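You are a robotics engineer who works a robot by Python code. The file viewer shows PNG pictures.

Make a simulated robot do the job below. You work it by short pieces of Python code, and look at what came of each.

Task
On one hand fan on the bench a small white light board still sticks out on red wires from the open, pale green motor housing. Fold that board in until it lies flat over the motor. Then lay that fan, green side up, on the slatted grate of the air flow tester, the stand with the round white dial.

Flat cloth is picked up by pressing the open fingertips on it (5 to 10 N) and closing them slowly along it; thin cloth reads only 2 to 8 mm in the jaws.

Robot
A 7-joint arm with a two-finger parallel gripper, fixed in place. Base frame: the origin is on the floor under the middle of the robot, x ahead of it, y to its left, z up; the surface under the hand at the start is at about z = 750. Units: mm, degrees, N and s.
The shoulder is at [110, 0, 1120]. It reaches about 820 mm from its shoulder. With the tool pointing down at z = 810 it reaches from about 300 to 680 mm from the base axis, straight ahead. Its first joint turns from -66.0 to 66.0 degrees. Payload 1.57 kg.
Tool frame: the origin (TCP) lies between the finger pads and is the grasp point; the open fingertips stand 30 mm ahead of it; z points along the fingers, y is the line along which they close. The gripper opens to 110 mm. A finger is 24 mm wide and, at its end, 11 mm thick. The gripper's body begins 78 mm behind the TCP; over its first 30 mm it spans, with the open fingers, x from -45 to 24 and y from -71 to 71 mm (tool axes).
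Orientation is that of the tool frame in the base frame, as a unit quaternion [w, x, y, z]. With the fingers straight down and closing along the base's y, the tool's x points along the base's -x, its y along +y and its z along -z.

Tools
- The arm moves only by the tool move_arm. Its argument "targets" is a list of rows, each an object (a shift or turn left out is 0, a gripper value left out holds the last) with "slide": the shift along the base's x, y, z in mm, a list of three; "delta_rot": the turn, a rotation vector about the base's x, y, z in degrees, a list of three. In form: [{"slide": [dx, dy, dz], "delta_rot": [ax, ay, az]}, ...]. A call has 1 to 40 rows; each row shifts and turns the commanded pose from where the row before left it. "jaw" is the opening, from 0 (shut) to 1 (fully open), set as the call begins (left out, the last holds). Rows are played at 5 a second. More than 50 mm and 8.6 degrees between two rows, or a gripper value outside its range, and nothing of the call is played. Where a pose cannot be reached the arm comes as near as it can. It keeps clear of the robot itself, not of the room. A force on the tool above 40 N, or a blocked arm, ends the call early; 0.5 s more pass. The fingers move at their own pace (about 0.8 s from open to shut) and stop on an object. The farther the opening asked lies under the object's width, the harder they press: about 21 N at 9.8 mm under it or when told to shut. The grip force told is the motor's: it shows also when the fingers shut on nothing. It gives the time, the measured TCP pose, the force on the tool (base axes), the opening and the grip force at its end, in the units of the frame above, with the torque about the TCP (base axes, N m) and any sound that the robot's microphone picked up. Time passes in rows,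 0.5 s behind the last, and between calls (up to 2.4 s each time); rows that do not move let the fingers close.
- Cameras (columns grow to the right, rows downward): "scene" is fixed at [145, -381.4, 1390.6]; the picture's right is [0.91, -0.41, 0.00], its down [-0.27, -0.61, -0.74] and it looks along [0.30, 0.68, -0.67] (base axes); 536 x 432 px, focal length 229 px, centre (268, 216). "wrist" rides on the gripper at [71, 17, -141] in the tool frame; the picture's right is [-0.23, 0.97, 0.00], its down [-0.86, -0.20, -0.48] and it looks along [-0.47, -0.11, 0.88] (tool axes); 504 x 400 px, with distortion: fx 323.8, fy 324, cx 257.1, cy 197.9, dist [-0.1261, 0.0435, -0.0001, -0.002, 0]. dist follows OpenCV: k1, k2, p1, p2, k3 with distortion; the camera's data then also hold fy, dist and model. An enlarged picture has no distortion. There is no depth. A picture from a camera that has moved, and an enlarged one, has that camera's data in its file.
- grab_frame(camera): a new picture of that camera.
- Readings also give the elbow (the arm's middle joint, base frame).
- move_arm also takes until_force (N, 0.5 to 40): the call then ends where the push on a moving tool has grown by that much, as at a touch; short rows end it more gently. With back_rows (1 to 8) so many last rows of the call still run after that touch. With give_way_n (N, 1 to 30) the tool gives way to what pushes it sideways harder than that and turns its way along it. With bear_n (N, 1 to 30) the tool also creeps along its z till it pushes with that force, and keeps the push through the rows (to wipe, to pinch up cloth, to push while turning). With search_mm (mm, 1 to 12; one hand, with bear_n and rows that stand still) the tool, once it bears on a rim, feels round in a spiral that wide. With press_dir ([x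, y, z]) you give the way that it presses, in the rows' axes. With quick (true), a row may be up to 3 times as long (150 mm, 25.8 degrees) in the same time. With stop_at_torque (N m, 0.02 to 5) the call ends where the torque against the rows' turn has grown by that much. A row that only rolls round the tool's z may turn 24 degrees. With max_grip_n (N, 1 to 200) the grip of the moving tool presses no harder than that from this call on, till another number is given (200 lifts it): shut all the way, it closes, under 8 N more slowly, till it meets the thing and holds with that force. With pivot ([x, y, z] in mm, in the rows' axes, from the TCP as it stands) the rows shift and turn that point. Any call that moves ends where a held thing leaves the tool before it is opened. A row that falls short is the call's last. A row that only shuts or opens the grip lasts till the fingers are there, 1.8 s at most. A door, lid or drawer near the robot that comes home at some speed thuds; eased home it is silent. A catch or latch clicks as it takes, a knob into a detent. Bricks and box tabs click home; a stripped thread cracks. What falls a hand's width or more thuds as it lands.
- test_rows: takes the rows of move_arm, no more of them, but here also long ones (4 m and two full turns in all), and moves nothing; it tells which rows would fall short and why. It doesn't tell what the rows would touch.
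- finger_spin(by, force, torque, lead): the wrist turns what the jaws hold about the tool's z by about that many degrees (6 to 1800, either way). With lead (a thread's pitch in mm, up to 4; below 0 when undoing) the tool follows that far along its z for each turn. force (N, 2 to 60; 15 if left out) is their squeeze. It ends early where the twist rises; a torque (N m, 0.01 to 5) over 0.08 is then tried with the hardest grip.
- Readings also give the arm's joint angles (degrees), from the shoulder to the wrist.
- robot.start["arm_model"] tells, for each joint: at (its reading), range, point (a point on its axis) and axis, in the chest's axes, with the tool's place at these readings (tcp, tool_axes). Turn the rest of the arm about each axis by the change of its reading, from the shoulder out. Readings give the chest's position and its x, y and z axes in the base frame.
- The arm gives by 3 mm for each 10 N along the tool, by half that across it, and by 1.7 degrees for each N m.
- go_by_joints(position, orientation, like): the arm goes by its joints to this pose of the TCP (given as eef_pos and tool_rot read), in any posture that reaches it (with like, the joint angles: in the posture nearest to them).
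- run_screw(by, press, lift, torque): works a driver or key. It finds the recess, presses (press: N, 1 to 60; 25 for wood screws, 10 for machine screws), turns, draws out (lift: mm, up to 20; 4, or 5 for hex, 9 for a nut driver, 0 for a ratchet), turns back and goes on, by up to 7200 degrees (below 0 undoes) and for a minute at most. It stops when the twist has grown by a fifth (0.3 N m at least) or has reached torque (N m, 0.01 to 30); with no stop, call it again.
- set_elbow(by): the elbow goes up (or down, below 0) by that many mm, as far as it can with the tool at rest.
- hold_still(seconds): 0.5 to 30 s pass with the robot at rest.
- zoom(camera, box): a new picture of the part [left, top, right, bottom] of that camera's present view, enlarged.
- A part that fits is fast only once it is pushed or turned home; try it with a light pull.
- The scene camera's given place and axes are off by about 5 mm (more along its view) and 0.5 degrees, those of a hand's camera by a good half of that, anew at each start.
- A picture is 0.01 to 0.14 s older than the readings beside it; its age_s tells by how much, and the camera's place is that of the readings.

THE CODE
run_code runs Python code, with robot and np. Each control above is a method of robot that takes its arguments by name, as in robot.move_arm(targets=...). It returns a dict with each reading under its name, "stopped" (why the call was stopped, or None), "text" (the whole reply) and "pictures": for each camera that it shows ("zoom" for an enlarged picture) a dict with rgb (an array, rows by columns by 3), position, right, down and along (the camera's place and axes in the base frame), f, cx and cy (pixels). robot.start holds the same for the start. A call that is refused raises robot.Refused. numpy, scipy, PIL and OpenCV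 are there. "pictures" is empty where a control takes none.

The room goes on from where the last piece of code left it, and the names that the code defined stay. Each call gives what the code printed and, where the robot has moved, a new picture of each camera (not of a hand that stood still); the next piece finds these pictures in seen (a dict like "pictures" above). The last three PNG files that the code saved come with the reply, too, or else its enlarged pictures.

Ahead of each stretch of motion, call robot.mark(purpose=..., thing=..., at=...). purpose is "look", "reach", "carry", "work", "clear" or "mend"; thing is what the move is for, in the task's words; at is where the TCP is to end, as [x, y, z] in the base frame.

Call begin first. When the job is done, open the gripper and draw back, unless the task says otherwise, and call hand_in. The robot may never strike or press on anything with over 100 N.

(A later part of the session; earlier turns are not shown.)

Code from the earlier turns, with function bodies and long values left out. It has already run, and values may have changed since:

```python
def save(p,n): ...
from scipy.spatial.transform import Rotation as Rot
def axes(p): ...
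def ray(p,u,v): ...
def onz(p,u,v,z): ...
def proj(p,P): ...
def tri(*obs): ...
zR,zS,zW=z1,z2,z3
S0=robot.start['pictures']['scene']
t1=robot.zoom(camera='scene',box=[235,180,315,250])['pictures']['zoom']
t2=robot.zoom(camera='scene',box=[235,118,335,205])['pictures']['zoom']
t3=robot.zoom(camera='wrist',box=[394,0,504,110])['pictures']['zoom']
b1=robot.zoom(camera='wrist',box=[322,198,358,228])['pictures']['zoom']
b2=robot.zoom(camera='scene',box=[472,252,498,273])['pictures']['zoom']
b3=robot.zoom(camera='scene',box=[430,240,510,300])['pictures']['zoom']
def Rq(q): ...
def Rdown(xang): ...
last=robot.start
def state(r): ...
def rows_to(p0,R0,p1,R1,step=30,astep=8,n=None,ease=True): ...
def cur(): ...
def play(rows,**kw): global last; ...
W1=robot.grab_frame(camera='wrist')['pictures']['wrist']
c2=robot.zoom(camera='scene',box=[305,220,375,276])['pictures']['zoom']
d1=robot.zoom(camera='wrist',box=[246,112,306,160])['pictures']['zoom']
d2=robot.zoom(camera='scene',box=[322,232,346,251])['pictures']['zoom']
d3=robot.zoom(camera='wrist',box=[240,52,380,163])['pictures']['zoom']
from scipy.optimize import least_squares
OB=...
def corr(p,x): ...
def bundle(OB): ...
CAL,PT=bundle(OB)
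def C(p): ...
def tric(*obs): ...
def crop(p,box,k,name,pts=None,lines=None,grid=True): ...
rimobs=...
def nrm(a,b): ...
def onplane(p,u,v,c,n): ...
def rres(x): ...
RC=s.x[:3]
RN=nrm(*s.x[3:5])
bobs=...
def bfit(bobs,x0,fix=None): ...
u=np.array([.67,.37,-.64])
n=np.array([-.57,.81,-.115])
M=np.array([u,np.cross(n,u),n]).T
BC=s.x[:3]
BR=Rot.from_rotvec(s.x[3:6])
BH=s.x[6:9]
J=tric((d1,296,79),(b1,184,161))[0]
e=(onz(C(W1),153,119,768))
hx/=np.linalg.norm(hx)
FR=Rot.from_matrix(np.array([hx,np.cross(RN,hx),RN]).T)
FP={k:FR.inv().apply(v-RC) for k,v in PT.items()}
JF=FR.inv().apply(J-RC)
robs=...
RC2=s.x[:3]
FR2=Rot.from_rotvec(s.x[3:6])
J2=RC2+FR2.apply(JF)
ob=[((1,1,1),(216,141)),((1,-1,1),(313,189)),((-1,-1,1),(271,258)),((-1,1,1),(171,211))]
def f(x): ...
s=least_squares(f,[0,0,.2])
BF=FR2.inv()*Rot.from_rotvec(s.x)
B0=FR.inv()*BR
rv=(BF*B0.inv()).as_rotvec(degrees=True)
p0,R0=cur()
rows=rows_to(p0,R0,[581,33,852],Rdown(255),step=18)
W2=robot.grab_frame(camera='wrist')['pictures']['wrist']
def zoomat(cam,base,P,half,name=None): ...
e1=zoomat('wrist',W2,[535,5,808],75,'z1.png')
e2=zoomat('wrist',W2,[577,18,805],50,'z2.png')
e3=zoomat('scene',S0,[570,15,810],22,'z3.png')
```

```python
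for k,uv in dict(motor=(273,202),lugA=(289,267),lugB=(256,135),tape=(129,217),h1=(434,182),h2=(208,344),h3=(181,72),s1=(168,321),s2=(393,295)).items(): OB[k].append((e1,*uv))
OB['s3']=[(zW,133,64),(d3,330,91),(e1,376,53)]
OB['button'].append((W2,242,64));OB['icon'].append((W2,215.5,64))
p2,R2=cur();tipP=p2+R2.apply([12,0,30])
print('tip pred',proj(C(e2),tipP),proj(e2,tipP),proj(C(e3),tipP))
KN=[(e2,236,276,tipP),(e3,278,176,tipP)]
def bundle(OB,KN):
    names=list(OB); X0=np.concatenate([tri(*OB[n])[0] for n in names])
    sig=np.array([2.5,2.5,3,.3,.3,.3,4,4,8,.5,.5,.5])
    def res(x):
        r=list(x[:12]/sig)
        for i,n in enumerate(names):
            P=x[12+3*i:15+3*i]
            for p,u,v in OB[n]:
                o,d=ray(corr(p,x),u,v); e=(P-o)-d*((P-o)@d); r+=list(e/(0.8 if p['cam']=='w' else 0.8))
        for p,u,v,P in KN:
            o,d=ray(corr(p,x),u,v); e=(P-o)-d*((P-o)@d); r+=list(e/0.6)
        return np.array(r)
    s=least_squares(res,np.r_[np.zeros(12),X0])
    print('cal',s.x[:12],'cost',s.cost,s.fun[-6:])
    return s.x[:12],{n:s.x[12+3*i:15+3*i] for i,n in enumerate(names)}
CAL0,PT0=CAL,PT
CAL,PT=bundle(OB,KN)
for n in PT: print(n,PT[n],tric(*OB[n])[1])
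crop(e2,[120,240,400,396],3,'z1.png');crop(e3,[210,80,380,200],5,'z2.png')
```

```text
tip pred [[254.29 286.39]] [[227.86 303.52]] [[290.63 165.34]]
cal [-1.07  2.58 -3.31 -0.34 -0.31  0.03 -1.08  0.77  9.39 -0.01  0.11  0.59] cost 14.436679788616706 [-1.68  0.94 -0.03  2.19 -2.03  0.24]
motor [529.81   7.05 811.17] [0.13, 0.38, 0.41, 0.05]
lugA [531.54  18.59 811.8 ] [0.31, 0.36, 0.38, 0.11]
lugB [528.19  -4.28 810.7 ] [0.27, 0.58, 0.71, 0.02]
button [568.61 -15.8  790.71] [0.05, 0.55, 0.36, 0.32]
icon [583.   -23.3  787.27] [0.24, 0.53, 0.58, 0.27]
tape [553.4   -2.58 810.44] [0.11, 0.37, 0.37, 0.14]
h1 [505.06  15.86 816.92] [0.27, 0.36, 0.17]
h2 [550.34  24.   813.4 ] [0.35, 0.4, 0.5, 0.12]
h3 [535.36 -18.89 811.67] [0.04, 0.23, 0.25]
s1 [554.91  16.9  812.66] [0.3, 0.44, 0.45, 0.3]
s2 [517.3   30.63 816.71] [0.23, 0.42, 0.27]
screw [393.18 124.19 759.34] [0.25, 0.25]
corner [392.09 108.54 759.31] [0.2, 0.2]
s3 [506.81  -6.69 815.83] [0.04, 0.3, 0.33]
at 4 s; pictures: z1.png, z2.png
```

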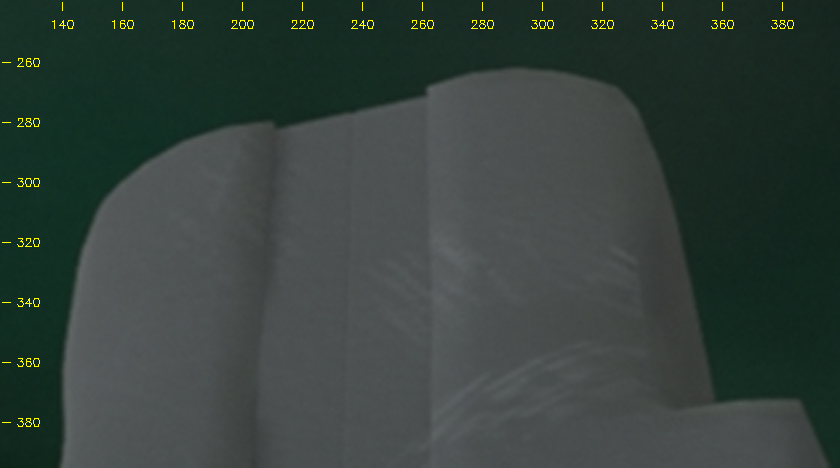

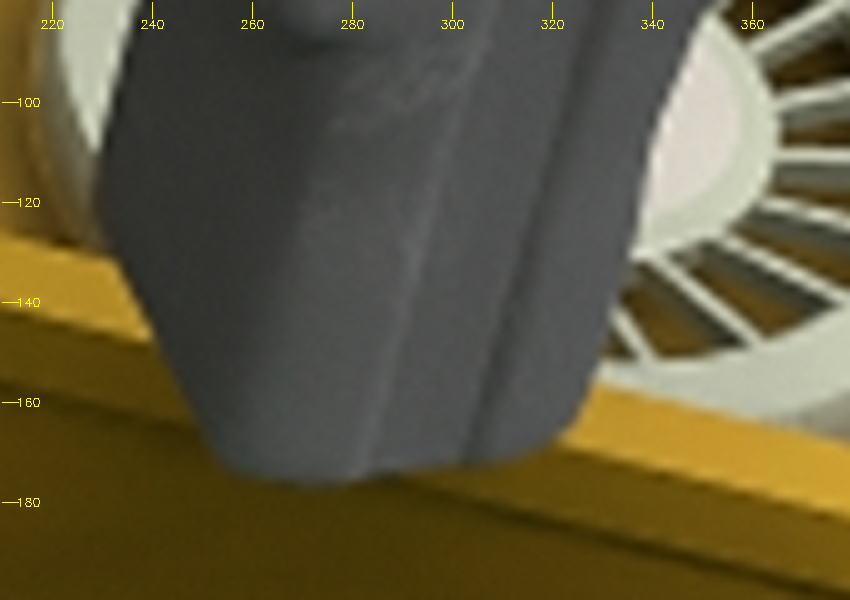

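```python
KN=[(e2,236,277,tipP),(e3,292,173,tipP)]
cc,pp=bundle(OB,[]);print(pp['motor'],pp['screw'])
CAL,PT=bundle(OB,KN)
for n in PT: print(n,PT[n],tric(*OB[n])[1])
rimobs2=rimobs+[(e1,[(96,196),(465,196),(280,383)]),(e2,[(300,10),(330,80),(400,160),(480,203)])]
def rres(x):
    return [np.linalg.norm(onplane(C(p),u,v,x[:3],nrm(*x[3:5]))-x[:3])-x[5] for p,L in rimobs2 for u,v in L]
s=least_squares(rres,[530,7,810,.1,-.05,32]);print('rim',s.x,np.abs(s.fun).max())
RC=s.x[:3];RN=nrm(*s.x[3:5]);RR=s.x[5]
bobs2=bobs+[(e2,(1,-1,-1),(163,178)),(e2,(1,-1,1),(180,191)),(e2,(-1,-1,1),(250,104))]
s=bfit(bobs2,np.r_[BC,BR.as_rotvec(),BH]);BC=s.x[:3];BR=Rot.from_rotvec(s.x[3:6]);BH=s.x[6:9];print('board',BC,BH*2,np.abs(s.fun).max());print(BR.as_matrix().T)
J=tric((d1,296,79),(b1,184,161))[0];print('J',J,BR.inv().apply(BC-J))
e=tric((W1,153,119),(W2,110,59),(c2,452,246));print(e)
hx=e[0]-RC;hx-=RN*(hx@RN);hx/=np.linalg.norm(hx);print(np.degrees(np.arctan2(hx[1],hx[0])))
AX=-BR.apply([0,-.818,.575])   # fold = positive turn about AX
for th in (0,45,90,135,180,223):
    R=Rot.from_rotvec(AX*th,degrees=True);print(th,J+R.apply(BC-J),(R*BR).as_matrix()[:,2])
print(RN)
```

```text
cal [-0.81  2.34 -0.18 -0.05 -0.26 -0.01 -0.52  1.29 10.26 -0.29 -0.1   0.07] cost 4.252585041939346 [ 0.3  -0.14 -0.06 -0.27  0.28  0.1 ]
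[529.48   7.76 807.1 ] [393.52 128.65 748.09]
cal [-0.31  2.84 -0.49 -0.05 -0.27 -0.03 -0.47  1.08 11.59 -0.22 -0.07  0.1 ] cost 4.528734253279297 [-0.28  0.32  0.04  0.21 -0.24 -0.01]
motor [529.31   8.01 808.57] [0.14, 0.26, 0.17, 0.09]
lugA [531.02  19.57 809.12] [0.1, 0.22, 0.04, 0.16]
lugB [527.7   -3.34 808.18] [0.04, 0.45, 0.44, 0.03]
button [567.98 -14.85 788.45] [0.1, 0.33, 0.07, 0.31]
icon [582.31 -22.33 785.17] [0.4, 0.28, 0.38, 0.37]
tape [552.86  -1.59 807.99] [0.04, 0.18, 0.05, 0.17]
h1 [504.68  16.62 814.84] [0.21, 0.29, 0.19]
h2 [549.79  25.02 810.72] [0.11, 0.21, 0.05, 0.19]
h3 [534.94 -18.   809.38] [0.09, 0.16, 0.23]
s1 [554.34  17.91 810.06] [0.1, 0.32, 0.1, 0.42]
s2 [516.88  31.36 814.56] [0.17, 0.37, 0.29]
screw [393.61 128.1  750.55] [0.24, 0.24]
corner [392.45 111.93 751.08] [0.19, 0.19]
s3 [506.45  -5.87 813.76] [0.11, 0.28, 0.3]
rim [529.78   7.7  814.84   0.12  -0.07  30.98] 1.0832949344677907
board [575.21   9.97 790.97] [21.68 14.43  2.6 ] 0.47747563002661764
[[ 0.69  0.37 -0.62]
 [-0.52 -0.33 -0.78]
 [-0.49  0.87 -0.04]]
J [553.82  -1.28 810.32] [30.95  0.24 -0.01]
(array([643.98, -60.29, 768.21]), [1.08, 1.28, 1.25])
-30.70426899505375
0 [575.21   9.97 790.97] [-0.49  0.87 -0.04]
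45 [584.41  -4.72 807.11] [ 0.08  0.96 -0.28]
90 [575.69 -17.48 825.06] [ 0.65  0.74 -0.15]
135 [554.14 -20.85 834.29] [0.89 0.36 0.28]
180 [532.39 -12.85 829.41] [0.66 0.02 0.75]
223 [523.2    1.15 814.11] [ 0.12 -0.07  0.99]
[ 0.12 -0.07  0.99]
at 4 s; pictures: none, as the robot has not moved
```

```python
def sdf_f(P,tip,R):
    q=R.inv().apply(P-tip);rr=3.0
    def bx(c,h):
        d=np.abs(q-c)-(np.array(h)-rr);return np.linalg.norm(np.maximum(d,0),axis=1)+np.minimum(d.max(1),0)-rr
    return np.minimum(bx([0,0,-40],[12,10.7,40]),bx([0,0,-62],[13,15,40]))
g=np.array([[a,b,c] for a in np.linspace(-1,1,23) for b in np.linspace(-1,1,15) for c in (-1,1)])*BH+[31,0,0]
def Bp(th): return Rot.from_rotvec(AX*th,degrees=True)*BR
hy=np.cross(RN,hx)
hous=np.array([RC+r_*(np.cos(a)*hx+np.sin(a)*hy)-RN*h for a in np.radians(np.arange(0,360,3)) for h in range(0,45,3) for r_ in (29.5,31.3)])
hand=np.array([RC+a*hx+b*hy-RN*20.5 for a in range(30,130,2) for b in range(-17,18,2)])
Rt=Rdown(255)
from scipy.optimize import brentq
def tipfor(th):
    B=Bp(th);u,w,n=B.as_matrix().T
    nh=np.array([n[0],n[1],0]);nh/=np.linalg.norm(nh)
    r_=np.interp(th,[0,30,70,110,160,223],[37,37,36,35,34,33])
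    dz=np.interp(th,[0,60,110,150],[-7,-5,-4,-1])
    off=np.interp(th,[0,170,223],[12,10,5])
    base=J+u*r_+nh*off+[0,0,dz]
    P=J+B.apply(g)
    s=brentq(lambda s: sdf_f(P,base+n*s,Rt).min(),-5,20)
    t=base+n*s;i=sdf_f(P,t,Rt).argmin()
    return t,g[i]
for th in list(range(0,223,12))+[223]:
    t,c=tipfor(th);print(th,t,'contact',c,'clear hous %.1f handle %.1f'%(sdf_f(hous,t,Rt).min(),sdf_f(hand,t,Rt).min()))
for z in (815,800,790,780):
    t=np.array([578,32,z]);print(z,sdf_f(hous,t,Rt).min(),sdf_f(J+BR.apply(g),t,Rt).min())
```

```text
0 [571.39  26.63 780.24] contact [30.01 -7.21  1.3 ] clear hous -3.5 handle 8.1
12 [578.11  23.95 784.31] contact [32.97 -7.21  1.3 ] clear hous 1.4 handle 8.0
24 [584.17  20.1  789.28] contact [36.91 -7.21  1.3 ] clear hous 7.0 handle 8.2
36 [588.94  15.21 795.1 ] contact [39.87 -7.21  1.3 ] clear hous 13.6 handle 10.4
48 [591.96   9.54 801.51] contact [41.84 -7.21  1.3 ] clear hous 18.6 handle 14.9
60 [593.13   3.7  808.07] contact [30.01 -7.21  1.3 ] clear hous 20.6 handle 21.1
72 [593.05  -0.65 813.92] contact [31.99 -7.21  1.3 ] clear hous 22.4 handle 27.0
84 [591.38  -5.   819.52] contact [34.94 -7.21  1.3 ] clear hous 23.9 handle 32.5
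96 [587.95  -9.18 824.67] contact [37.9  -7.21  1.3 ] clear hous 24.7 handle 37.2
108 [582.75 -12.92 829.06] contact [40.86 -7.21  1.3 ] clear hous 24.8 handle 41.1
120 [576.92 -15.4  833.02] contact [34.94  1.03  1.3 ] clear hous 25.5 handle 44.4
132 [570.15 -16.99 835.96] contact [36.91  1.03  1.3 ] clear hous 26.3 handle 46.6
144 [562.7  -17.59 837.55] contact [37.9   2.06  1.3 ] clear hous 26.9 handle 47.4
156 [555.23 -17.11 837.29] contact [37.9   3.09  1.3 ] clear hous 26.1 handle 46.9
168 [548.31 -15.62 835.37] contact [37.9   4.12  1.3 ] clear hous 23.4 handle 44.9
180 [541.71 -13.32 832.71] contact [37.9   5.15  1.3 ] clear hous 20.0 handle 42.2
192 [535.84 -10.31 829.06] contact [37.9   6.18  1.3 ] clear hous 16.0 handle 38.7
204 [531.01  -6.78 824.46] contact [37.9   7.21  1.3 ] clear hous 11.6 handle 35.0
216 [527.47  -3.11 819.37] contact [33.96 -7.21  1.3 ] clear hous 7.8 handle 31.6
223 [525.81  -1.26 816.33] contact [34.94 -7.21  1.3 ] clear hous 6.3 handle 30.0
815 9.515207134587863 17.492062731660315
800 8.119903771162742 7.633016598708375
790 4.6867449885880745 2.0276052226085852
780 4.209159762266128 1.666456822990071
at 4 s; pictures: none, as the robot has not moved
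```

```python
UP=np.array([0,0,30.])
def path_rows(p0,pts):
    rows=[];p=np.array(p0,float)
    for q in pts:
        q=np.array(q,float);rows.append(dict(slide=(q-p).tolist(),delta_rot=[0,0,0]));p=q
    return rows
p0,R0=cur()
r=play(path_rows(p0,[np.array(t)+UP for t in [(581.5,34.5,815),(581.2,35,803),(581,35,792),(581,34.5,786),(581,34,783.5)]]))
robot.mark(purpose='work',thing='small white light board',at=(tipfor(223)[0]+UP).round().tolist())
p0,R0=cur()
tips=[(582.5,30,784),(584.5,25.5,786),(586,23,788),(587.5,20.5,790),(589,18,792.5),(590.3,15.2,795.3),(591.4,12.4,798.3),(592.3,9.5,801.5)]
r=play(path_rows(p0,[np.array(t)+UP for t in tips]),until_force=5)
def look(P,hw=80,hs=24):
    W=robot.grab_frame(camera='wrist')['pictures']['wrist'];W['cam']='w'
    return zoomat('wrist',W,P,hw),zoomat('scene',S0,P,hs)
def overlay(p,th,name,k=2):
    B=Bp(th);cs={s:J+B.apply(np.array(s)*BH+[31,0,0]) for s in [(a,b,c) for a in(-1,1) for b in(-1,1) for c in (1,)]}
    L=[(proj(C(p),cs[a])[0],proj(C(p),cs[b])[0]) for a in cs for b in cs if sum(x!=y for x,y in zip(a,b))==1]
    pts=proj(C(p),np.array([PT[k_] for k_ in ('motor','lugA','lugB','h1','h2','h3','button','icon')]+[J]))
    crop(p,[0,0,p['rgb'].shape[1],p['rgb'].shape[0]],k,name,pts=pts,lines=L,grid=False)
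fw,fs=look([560,0,808]);overlay(fw,48,'z1.png');overlay(fs,48,'z2.png')
```

```text
t 5.4 pos [579.6  34.3 813.3] F [-0.5 -0.3 -0.4] T [ 0.01  0.01 -0.04] w 0.1 gf 15.8 stop None J [  0.1  63.6  15.9  89.4 -28.7  30.7 -42.8]
t 7.4 pos [591.6   8.6 832. ] F [-0.3  0.6 -0.6] T [-0.02 -0.05  0.01] w 0.1 gf 16.1 stop None J [  4.5  62.6  18.3  86.2 -28.7  35.4 -46.8]
at 7 s; pictures: scene, wrist, z1.png, z2.png
```

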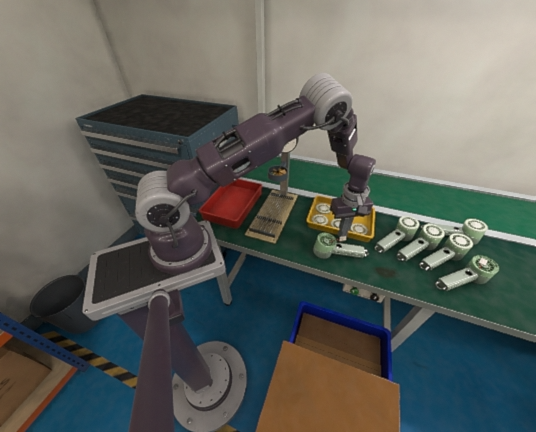

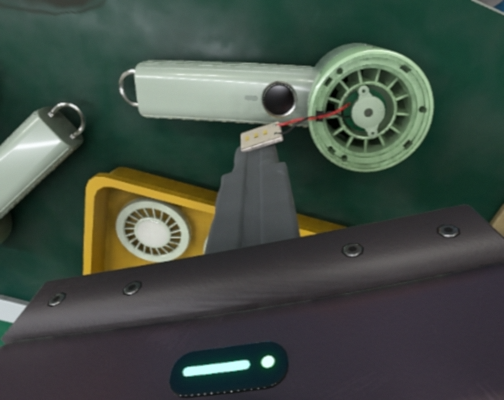

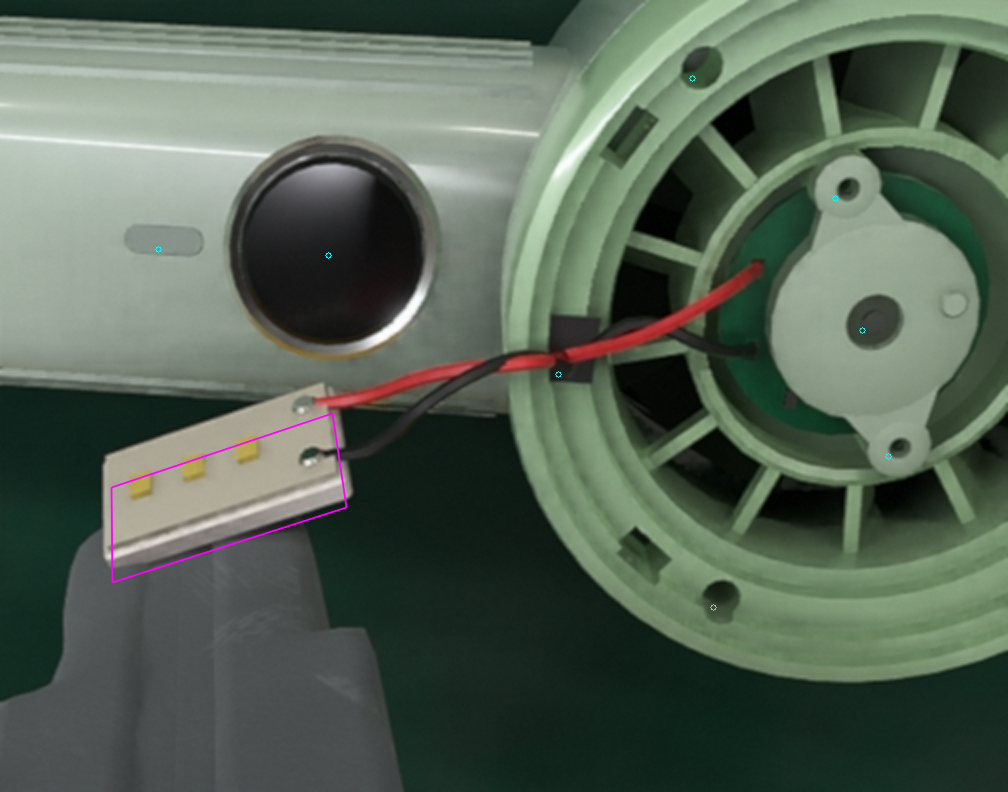

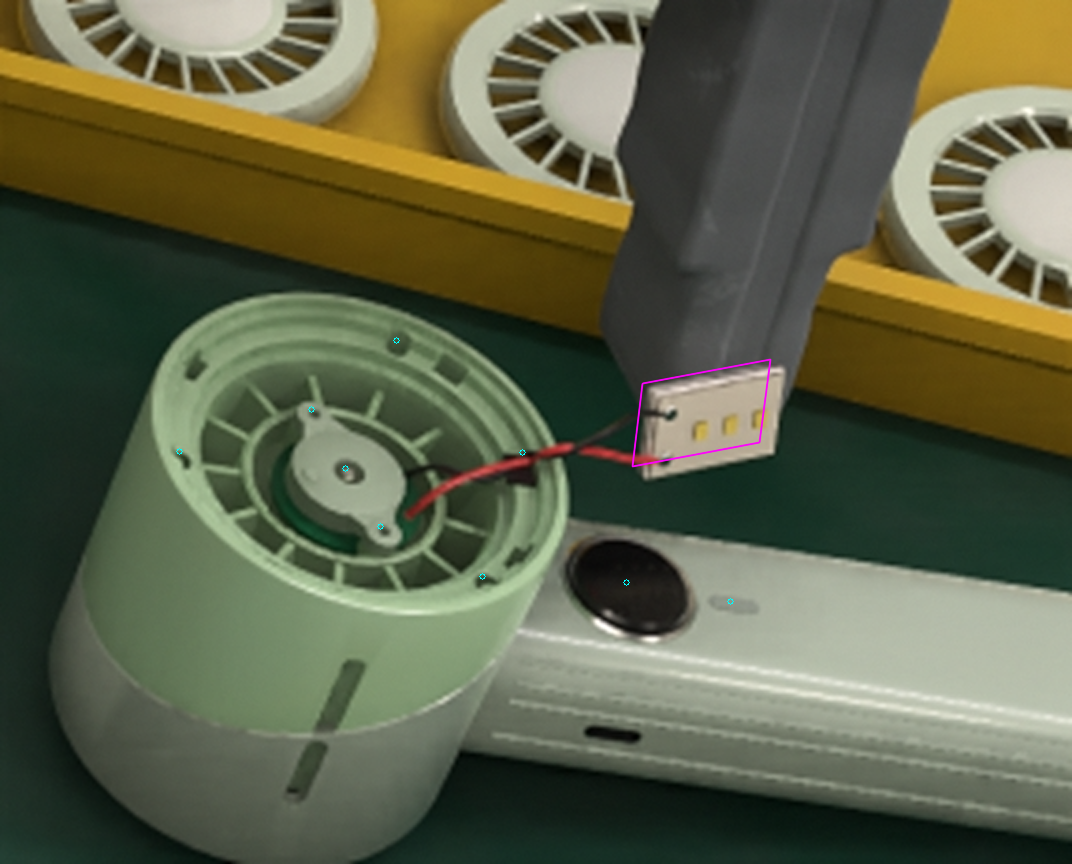

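```python
f1w=fw
for k,uv in dict(motor=(875,321),lugA=(899,447),lugB=(848,187),tape=(574,349),h2=(720,600),h3=(701,67),s1=(643,555),button=(333,247),icon=(164,241)).items(): OB[k].append((f1w,uv[0]/2-.5,uv[1]/2-.5))
mold=PT['motor'].copy()
CAL,PT=bundle(OB,KN);print(PT['motor'],PT['motor']-mold,PT['screw'])
Jn=tric((d1,296,79),(b1,184,161),(f1w,280,179));print(Jn,J)
RC=RC+PT['motor']-mold;J=Jn[0]
p0,R0=cur()
tips=[tipfor(th)[0] for th in list(range(56,193,8))]
r=play(path_rows(p0,[t+UP for t in tips]),until_force=5)
fw,fs=look([540,0,818]);overlay(fw,192,'z1.png');overlay(fs,192,'z2.png')
```

```text
cal [-0.78  3.2  -0.1   0.1  -0.18  0.27 -0.5   0.94 11.71 -0.19 -0.06  0.22] cost 8.351174435385829 [-0.3   0.44  0.08  0.3  -0.36 -0.02]
[528.95   7.95 809.1 ] [-0.36 -0.06  0.53] [394.23 129.72 749.36]
(array([553.45,  -1.63, 810.43]), [0.45, 0.17, 0.62]) [553.82  -1.28 810.32]
t 11.5 pos [536.9 -10.4 857. ] F [-0.2 -1.2 -0.4] T [ 0.01  0.01 -0.01] w 0.1 gf 15.6 stop None J [  5.6  52.8  14.8 104.3 -27.7  26.  -46.3]
at 11 s; pictures: scene, wrist, z1.png, z2.png
```

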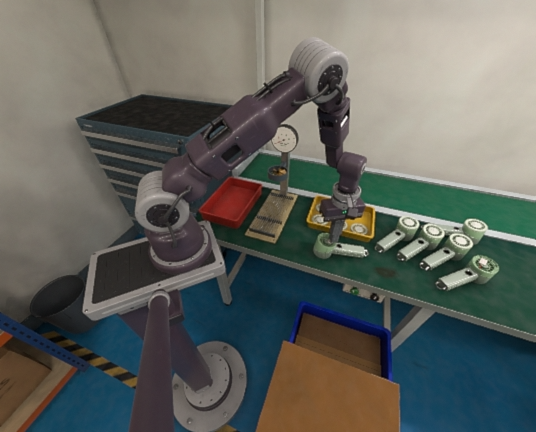

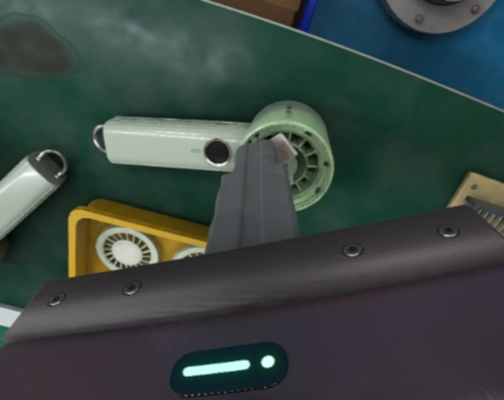

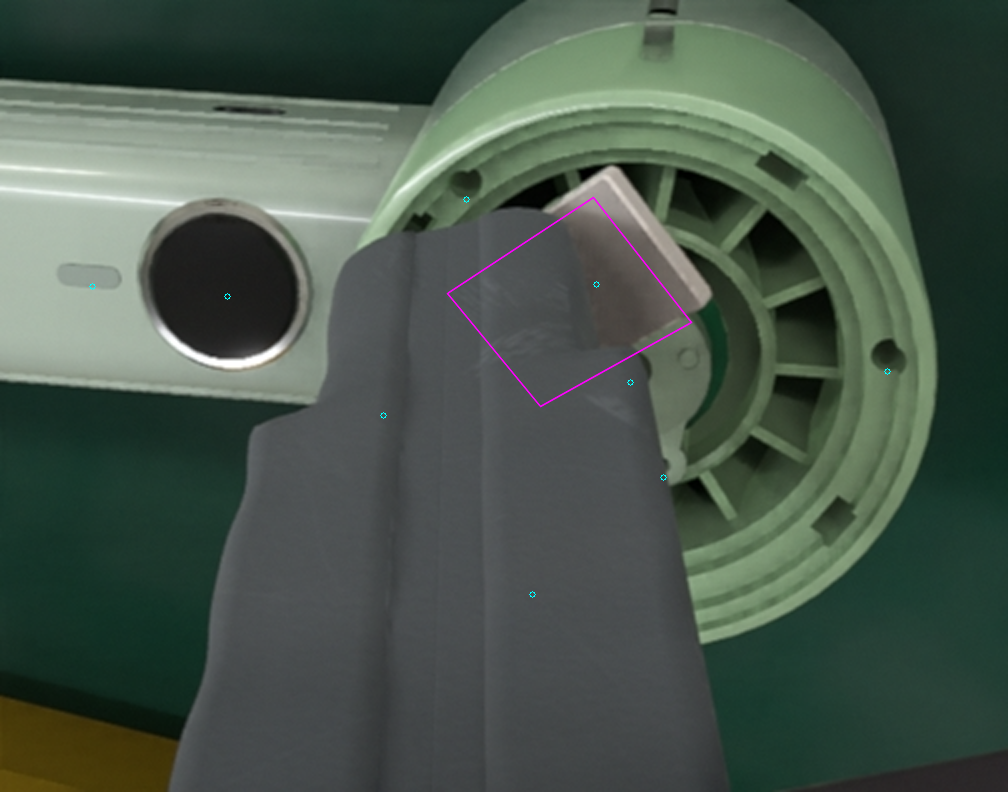

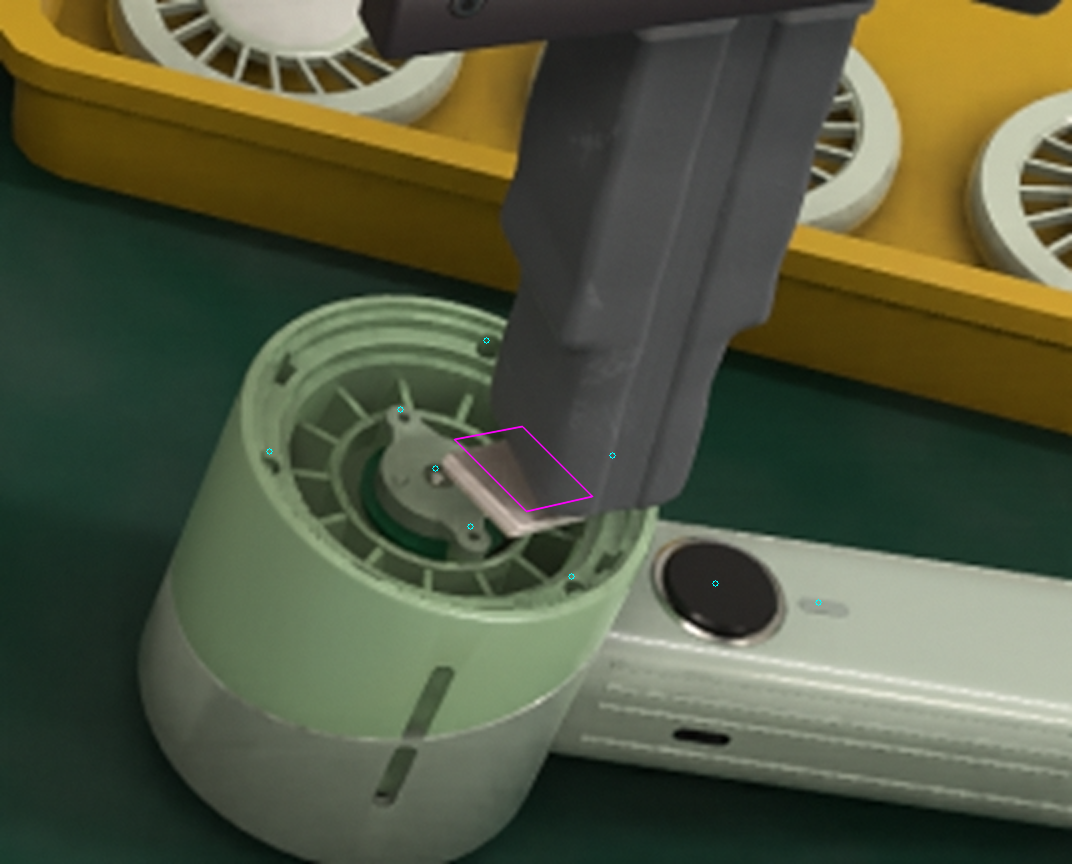

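```python
p0,R0=cur()
tips=[(533.5,-9,825.5),(530.8,-7.5,823.7),(528.8,-5.8,821.7),(527.2,-4.2,819.7),(526,-3,818),(525.4,-2.2,816.8),(525.1,-1.7,815.8),(525,-1.5,815)]
r=play(path_rows(p0,[np.array(t)+UP for t in tips]),until_force=2.5)
print(r['text'])
fw,fs=look([535,3,812],70,20);overlay(fw,223,'z1.png');overlay(fs,223,'z2.png')
```

```text
t 13.4 pos [526.6  -0.9 845.6] F [ 1.1 -0.1  0.9] T [ 0.02 -0.03  0.  ] w 0.1 gf 15.9 stop None J [  2.9  53.4  12.5 107.3 -27.8  21.9 -44.3]
time: 13.4
eef_pos: [526.6, -0.9, 845.6]
tool_rot: [0.004, -0.609, 0.793, -0.001]
ft_force: [1.1, -0.1, 0.9]
ft_torque: [0.02, -0.03, 0.0]
grip_width: 0.1
grip_force: 15.9
joint angles: [2.9, 53.4, 12.5, 107.3, -27.8, 21.9, -44.3]
elbow: [396.1, -11.6, 1301.6]
joints allow a turn about the tool's z of: [290.0, -160.0]
chest position: [110.2, -0.1, 1120.2]
chest axes: [[1.0, 0.0, 0.0], [0.0, 1.0, 0.0], [0.0, 0.0, 1.0]]
at 13 s; pictures: scene, wrist, z1.png, z2.png
```

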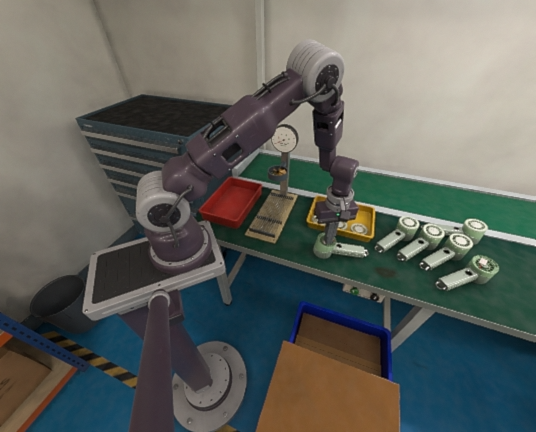

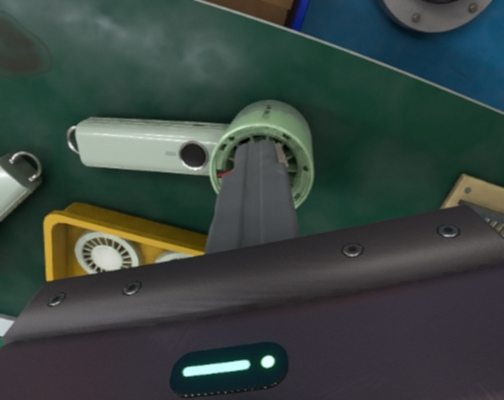

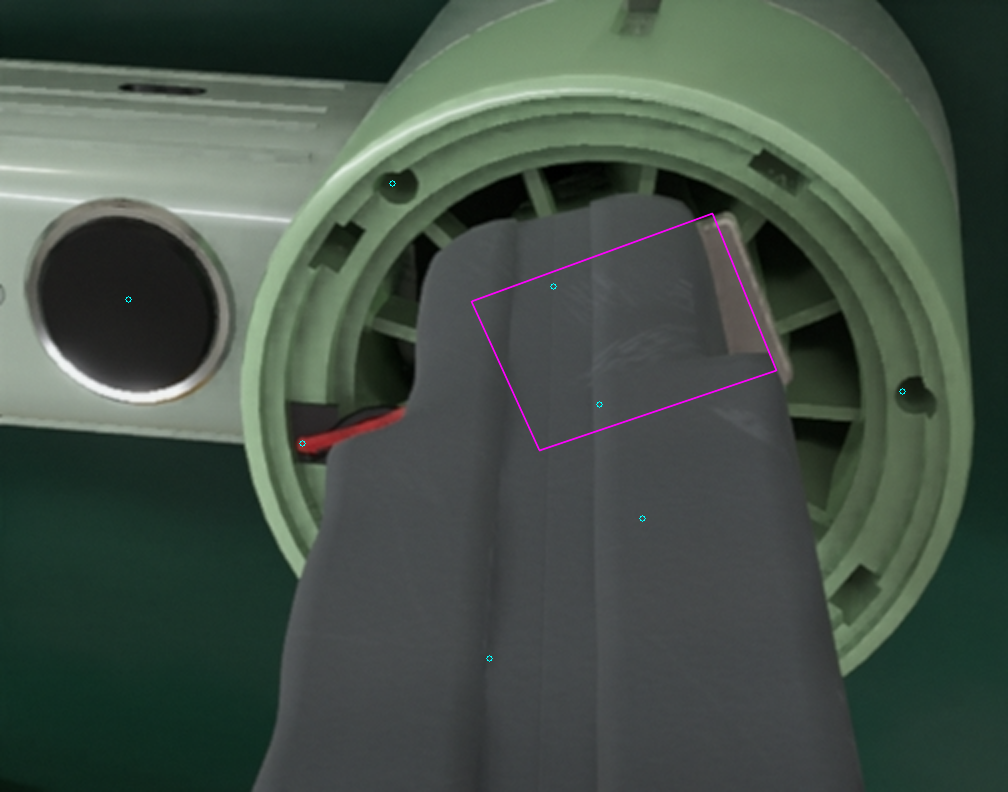

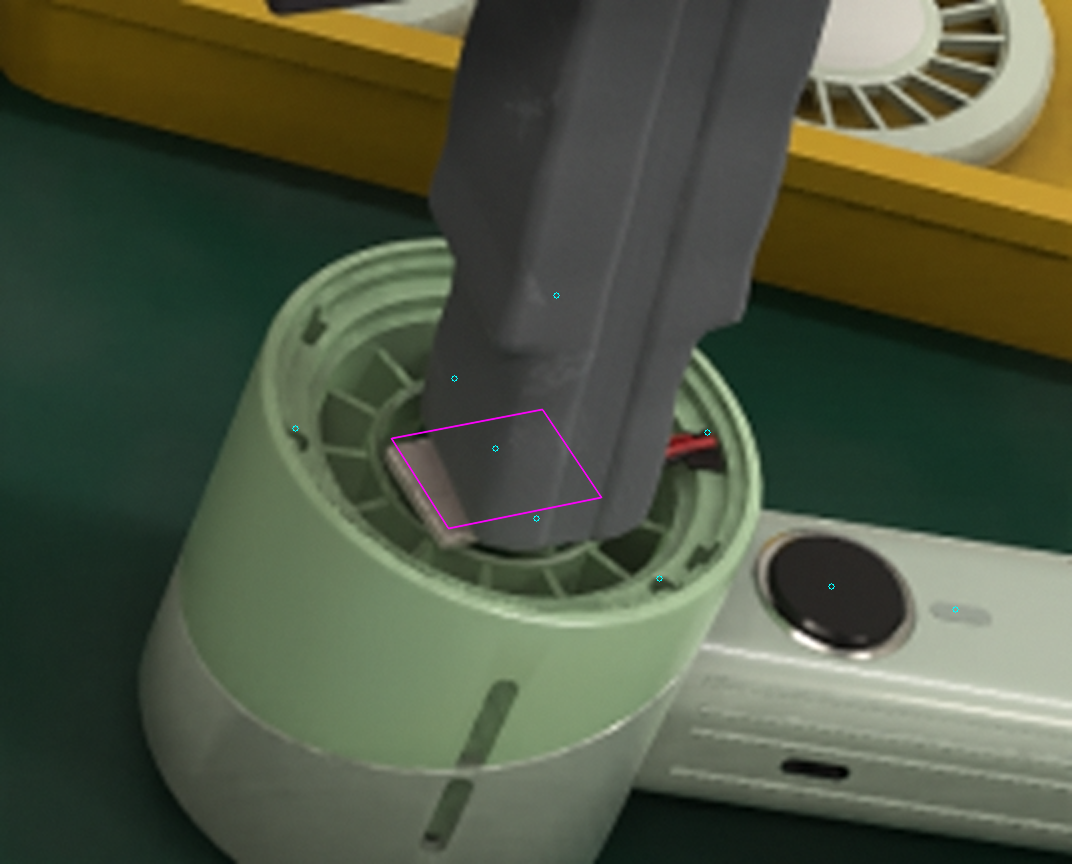

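```python
fsA=fs
r=play([dict(slide=[-.25,.1,-.7],delta_rot=[0,0,0])]*3+[dict(slide=[0,0,0],delta_rot=[0,0,0])]*3,until_force=2.5)
fw,fs=look([535,3,812],70,20);overlay(fw,223,'z1.png');overlay(fs,223,'z2.png')
```

```text
t 15.3 pos [524.6  -0.1 845.4] F [-0.6  0.   0.7] T [0.   0.01 0.  ] w 0.1 gf 15.8 stop stopped in row 6: the force on the tool changed by as much as was asked; the commanded pose now lies on the row's line, as far along as the tool got J [  2.8  53.4  12.3 107.7 -27.8  21.4 -44.2]
at 15 s; pictures: scene, wrist, z1.png, z2.png
```

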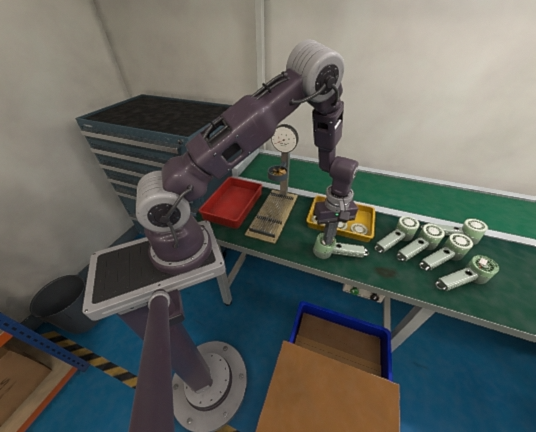

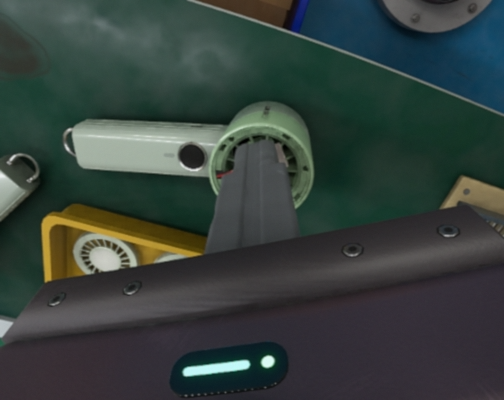

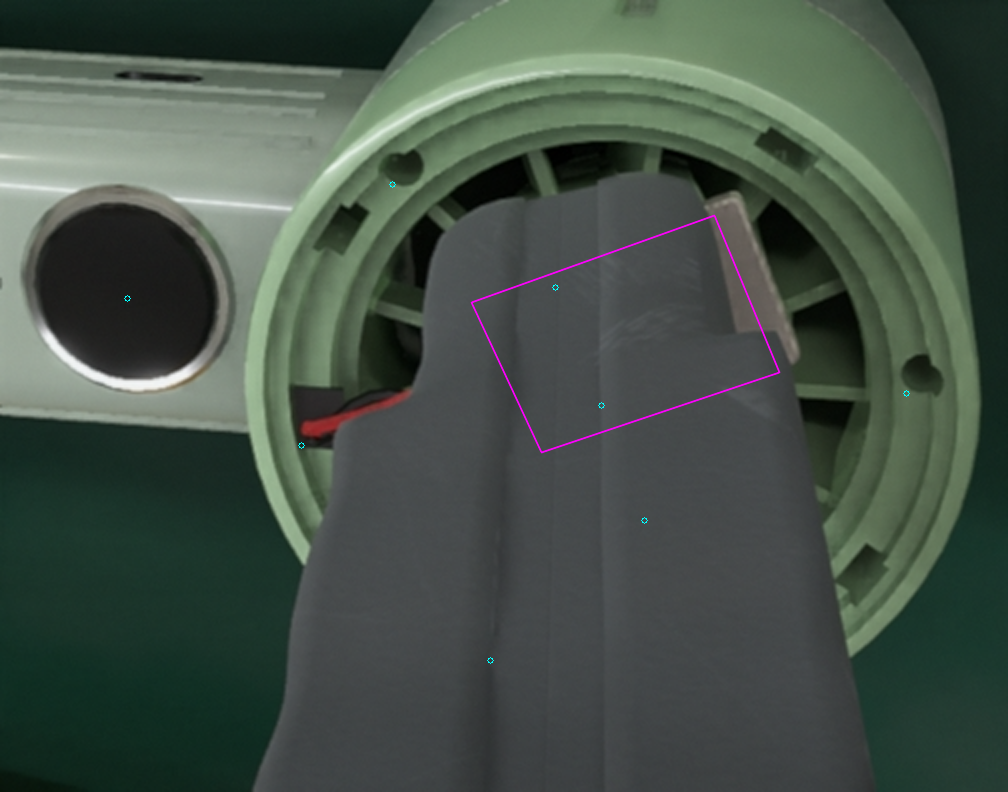

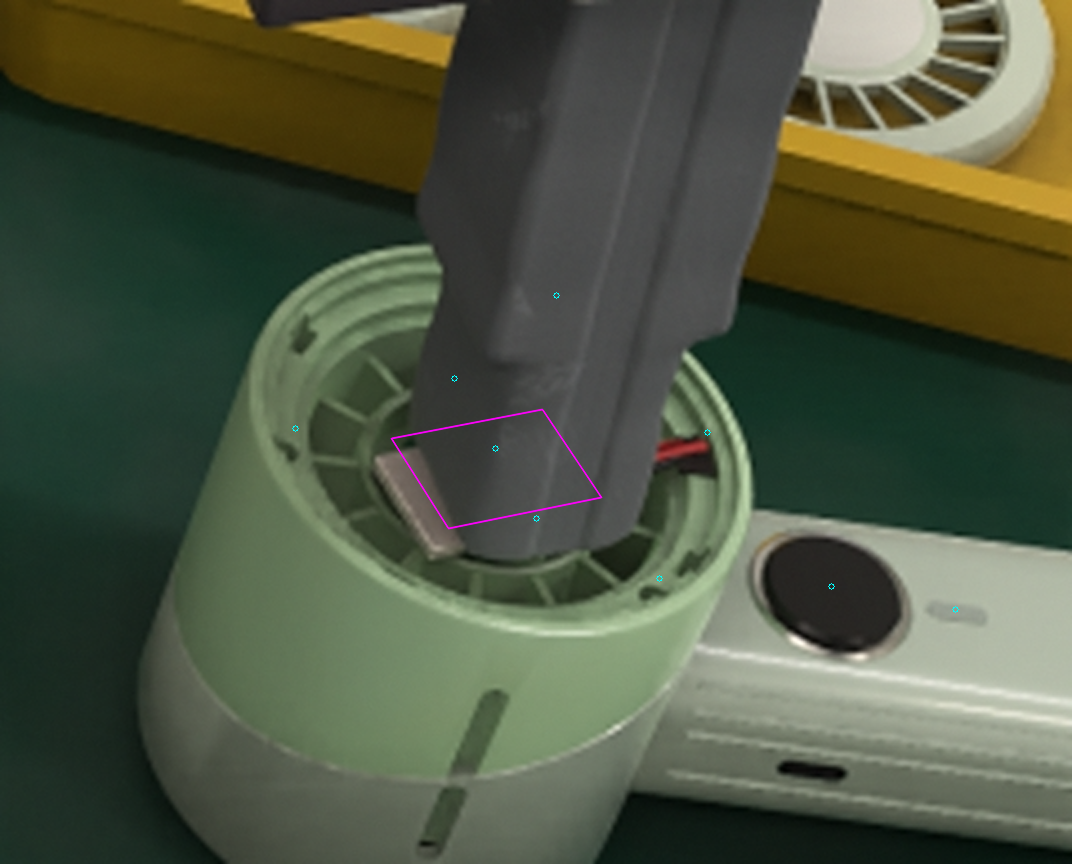

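```python
def Rtilt(xang,tilt):
    # back of the hand leans towards tool +x
    return Rdown(xang)*Rot.from_rotvec([0,-tilt,0],degrees=True)
Rg=Rtilt(329.5,15);print(Rg.as_matrix().T)
hd=np.array([np.cos(np.radians(-30.5)),np.sin(np.radians(-30.5)),0])
G=np.array([582.3,-23.3,772.])+hd*6     # middle of handle at the grasp
TCPg=G-Rg.apply([0,0,17]);pre=TCPg-Rg.apply([0,0,68]);print(TCPg,pre)
p0,R0=cur()
robot.mark(purpose='clear',thing='small white light board',at=(p0+[3,-1,18]).round().tolist())
r=play(path_rows(p0,[p0+[.7,0,2],p0+[1.5,-.4,8],p0+[3,-1,18]]))
p0,R0=cur()
rows=rows_to(p0,R0,pre,Rg,astep=8.2)
print(robot.test_rows(targets=rows)['text'])
robot.mark(purpose='reach',thing='hand fan',at=TCPg.round().tolist())
r=play(rows,jaw=0.58)
fw,fs=look([532,5,812],55,20);overlay(fw,223,'z1.png');overlay(fs,223,'z2.png')
```

```text
[[ 0.83 -0.49 -0.26]
 [-0.51 -0.86  0.  ]
 [-0.22  0.13 -0.97]]
[591.26 -28.58 788.42] [606.43 -37.51 854.1 ]
t 16.2 pos [526.9  -3.6 863. ] F [ 0.5 -0.7  0.5] T [ 0.02 -0.05 -0.02] w 0.1 gf 16.0 stop None J [  4.1  51.1  14.  107.3 -27.3  24.3 -45.1]
every row is in reach
t 18.9 pos [607.2 -37.2 853.9] F [-0.4  0.  -0.5] T [ 0.01 -0.02 -0.01] w 64.4 gf 0.1 stop None J [  20.3   77.4   49.9   56.6  -42.5   75.6 -129.8]
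at 19 s; pictures: scene, wrist, z1.png, z2.png
```

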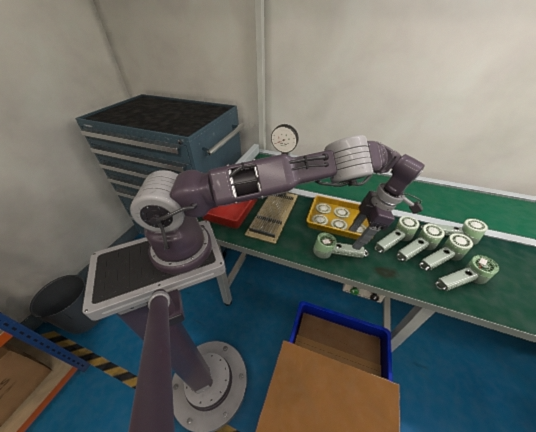

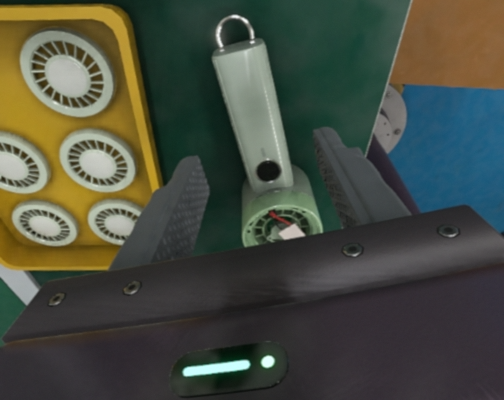

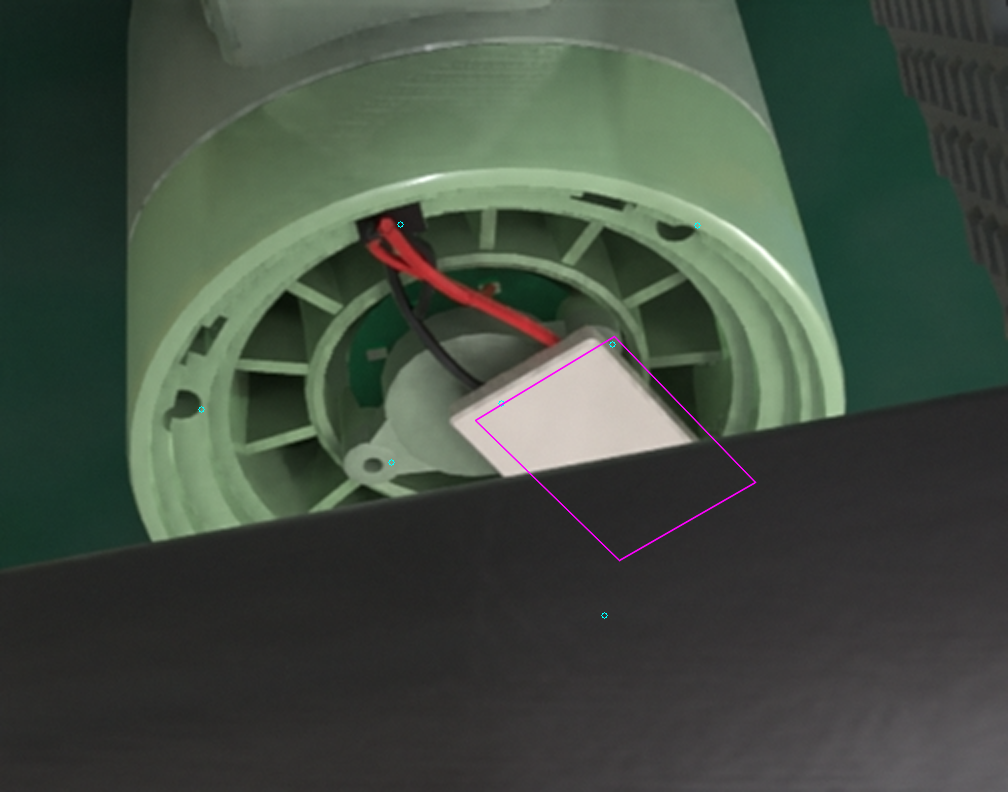

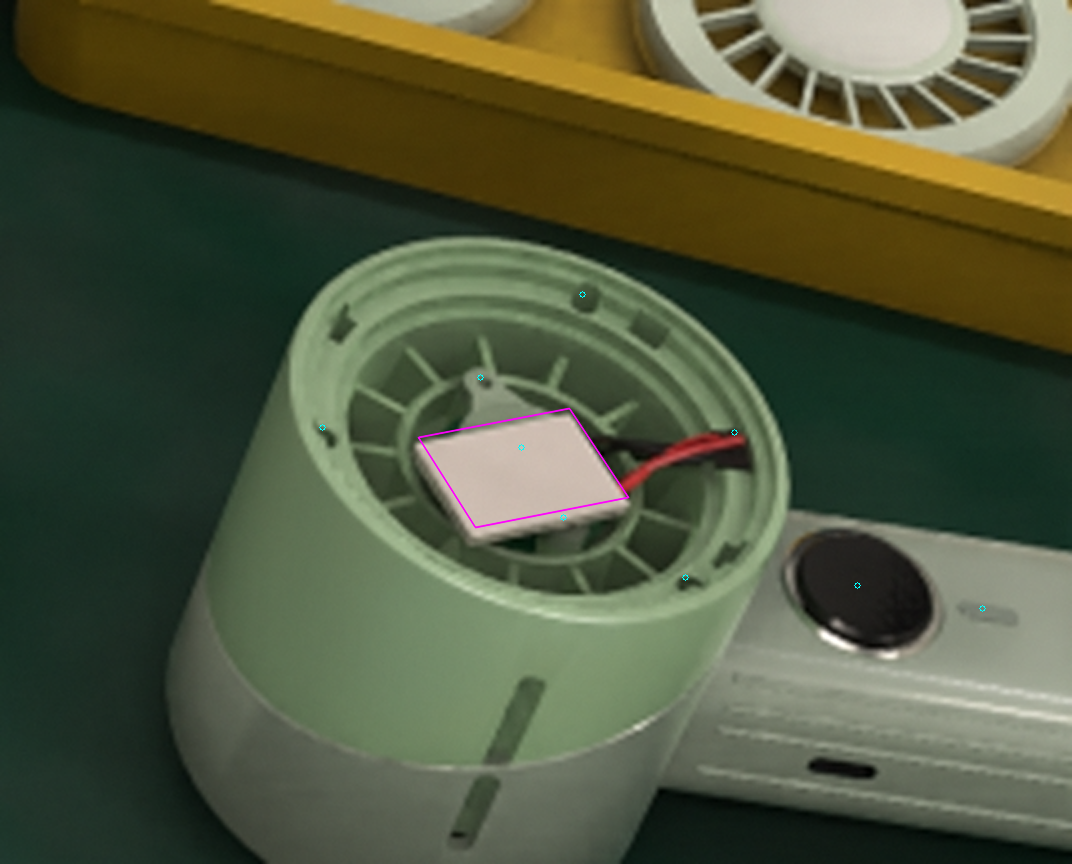

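```python
print(last['elbow'])
W3=robot.grab_frame(camera='wrist')['pictures']['wrist'];W3['cam']='w'
g1=robot.zoom(camera='wrist',box=[130,5,380,205])['pictures']['zoom'];g1['cam']='w'
lat=np.array([-hd[1],hd[0],0])
top=np.array([582.3,-23.3,785.])
ax_=hd*np.cos(np.radians(8))-np.array([0,0,np.sin(np.radians(8))])
L=[(proj(C(g1),top-ax_*30)[0],proj(C(g1),top+ax_*70)[0])]+[(proj(C(g1),top-ax_*30+lat*s-[0,0,12])[0],proj(C(g1),top+ax_*70+lat*s-[0,0,12])[0]) for s in(-18,18)]
crop(g1,[0,0,504,396],2,'z1.png',lines=L,grid=False)
print('icon',tric((W3,264,153),(fs,494,306)),'button',tric((W3,268,170),(fs,430,296)))
for n,uv in dict(s1=(260,370),s2=(104,326),s3=(260,70),s4=(390,99)).items(): print(n,onz(C(t1),*uv,756),onz(C(t1),*uv,752))
print('w screw',onz(C(t3),168,127,756),onz(C(t3),168,127,752))
for n,uv in dict(g1=(264,335),g2=(114,293),g3=(252,78),g4=(378,106)).items(): print(n,onz(C(t1),*uv,770))
print('rod',tric((t1,264,335),(t3,231,147)),'bar',tric((t1,268,343),(t3,187,151)))
for z in (880,900,920,940): print('ring',z,onz(C(t2),233,266,z),onz(C(t2),182,266,z))
g2=robot.zoom(camera='scene',box=[236,150,326,250])['pictures']['zoom'];g2['cam']='s';save(g2,'z2.png')
```

```text
[432.8, -94.4, 1176.2]
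icon (array([581.96, -22.51, 785.91]), [0.99, 0.99]) button (array([568.84, -14.1 , 786.57]), [0.59, 0.59])
s1 [391.5  124.61 756.  ] [393.06 127.8  752.  ]
s2 [320.22 195.85 756.  ] [321.32 199.49 752.  ]
s3 [517.79 393.02 756.  ] [520.15 397.92 752.  ]
s4 [588.59 322.1  756.  ] [591.4  326.55 752.  ]
w screw [393.67 126.47 756.  ] [394.11 128.33 752.  ]
g1 [399.89 137.33 770.  ]
g2 [331.6  206.45 770.  ]
g3 [500.13 369.49 770.  ]
g4 [567.1  302.95 770.  ]
rod (array([402.9 , 142.64, 763.28]), [0.37, 0.37]) bar (array([398.07, 124.18, 776.02]), [1.84, 1.84])
ring 880 [518.67 357.64 880.  ] [480.13 375.19 880.  ]
ring 900 [503.89 328.5  900.  ] [466.89 345.35 900.  ]
ring 920 [489.12 299.36 920.  ] [453.65 315.51 920.  ]
ring 940 [474.34 270.21 940.  ] [440.41 285.67 940.  ]
at 19 s; pictures: z1.png, z2.png
```

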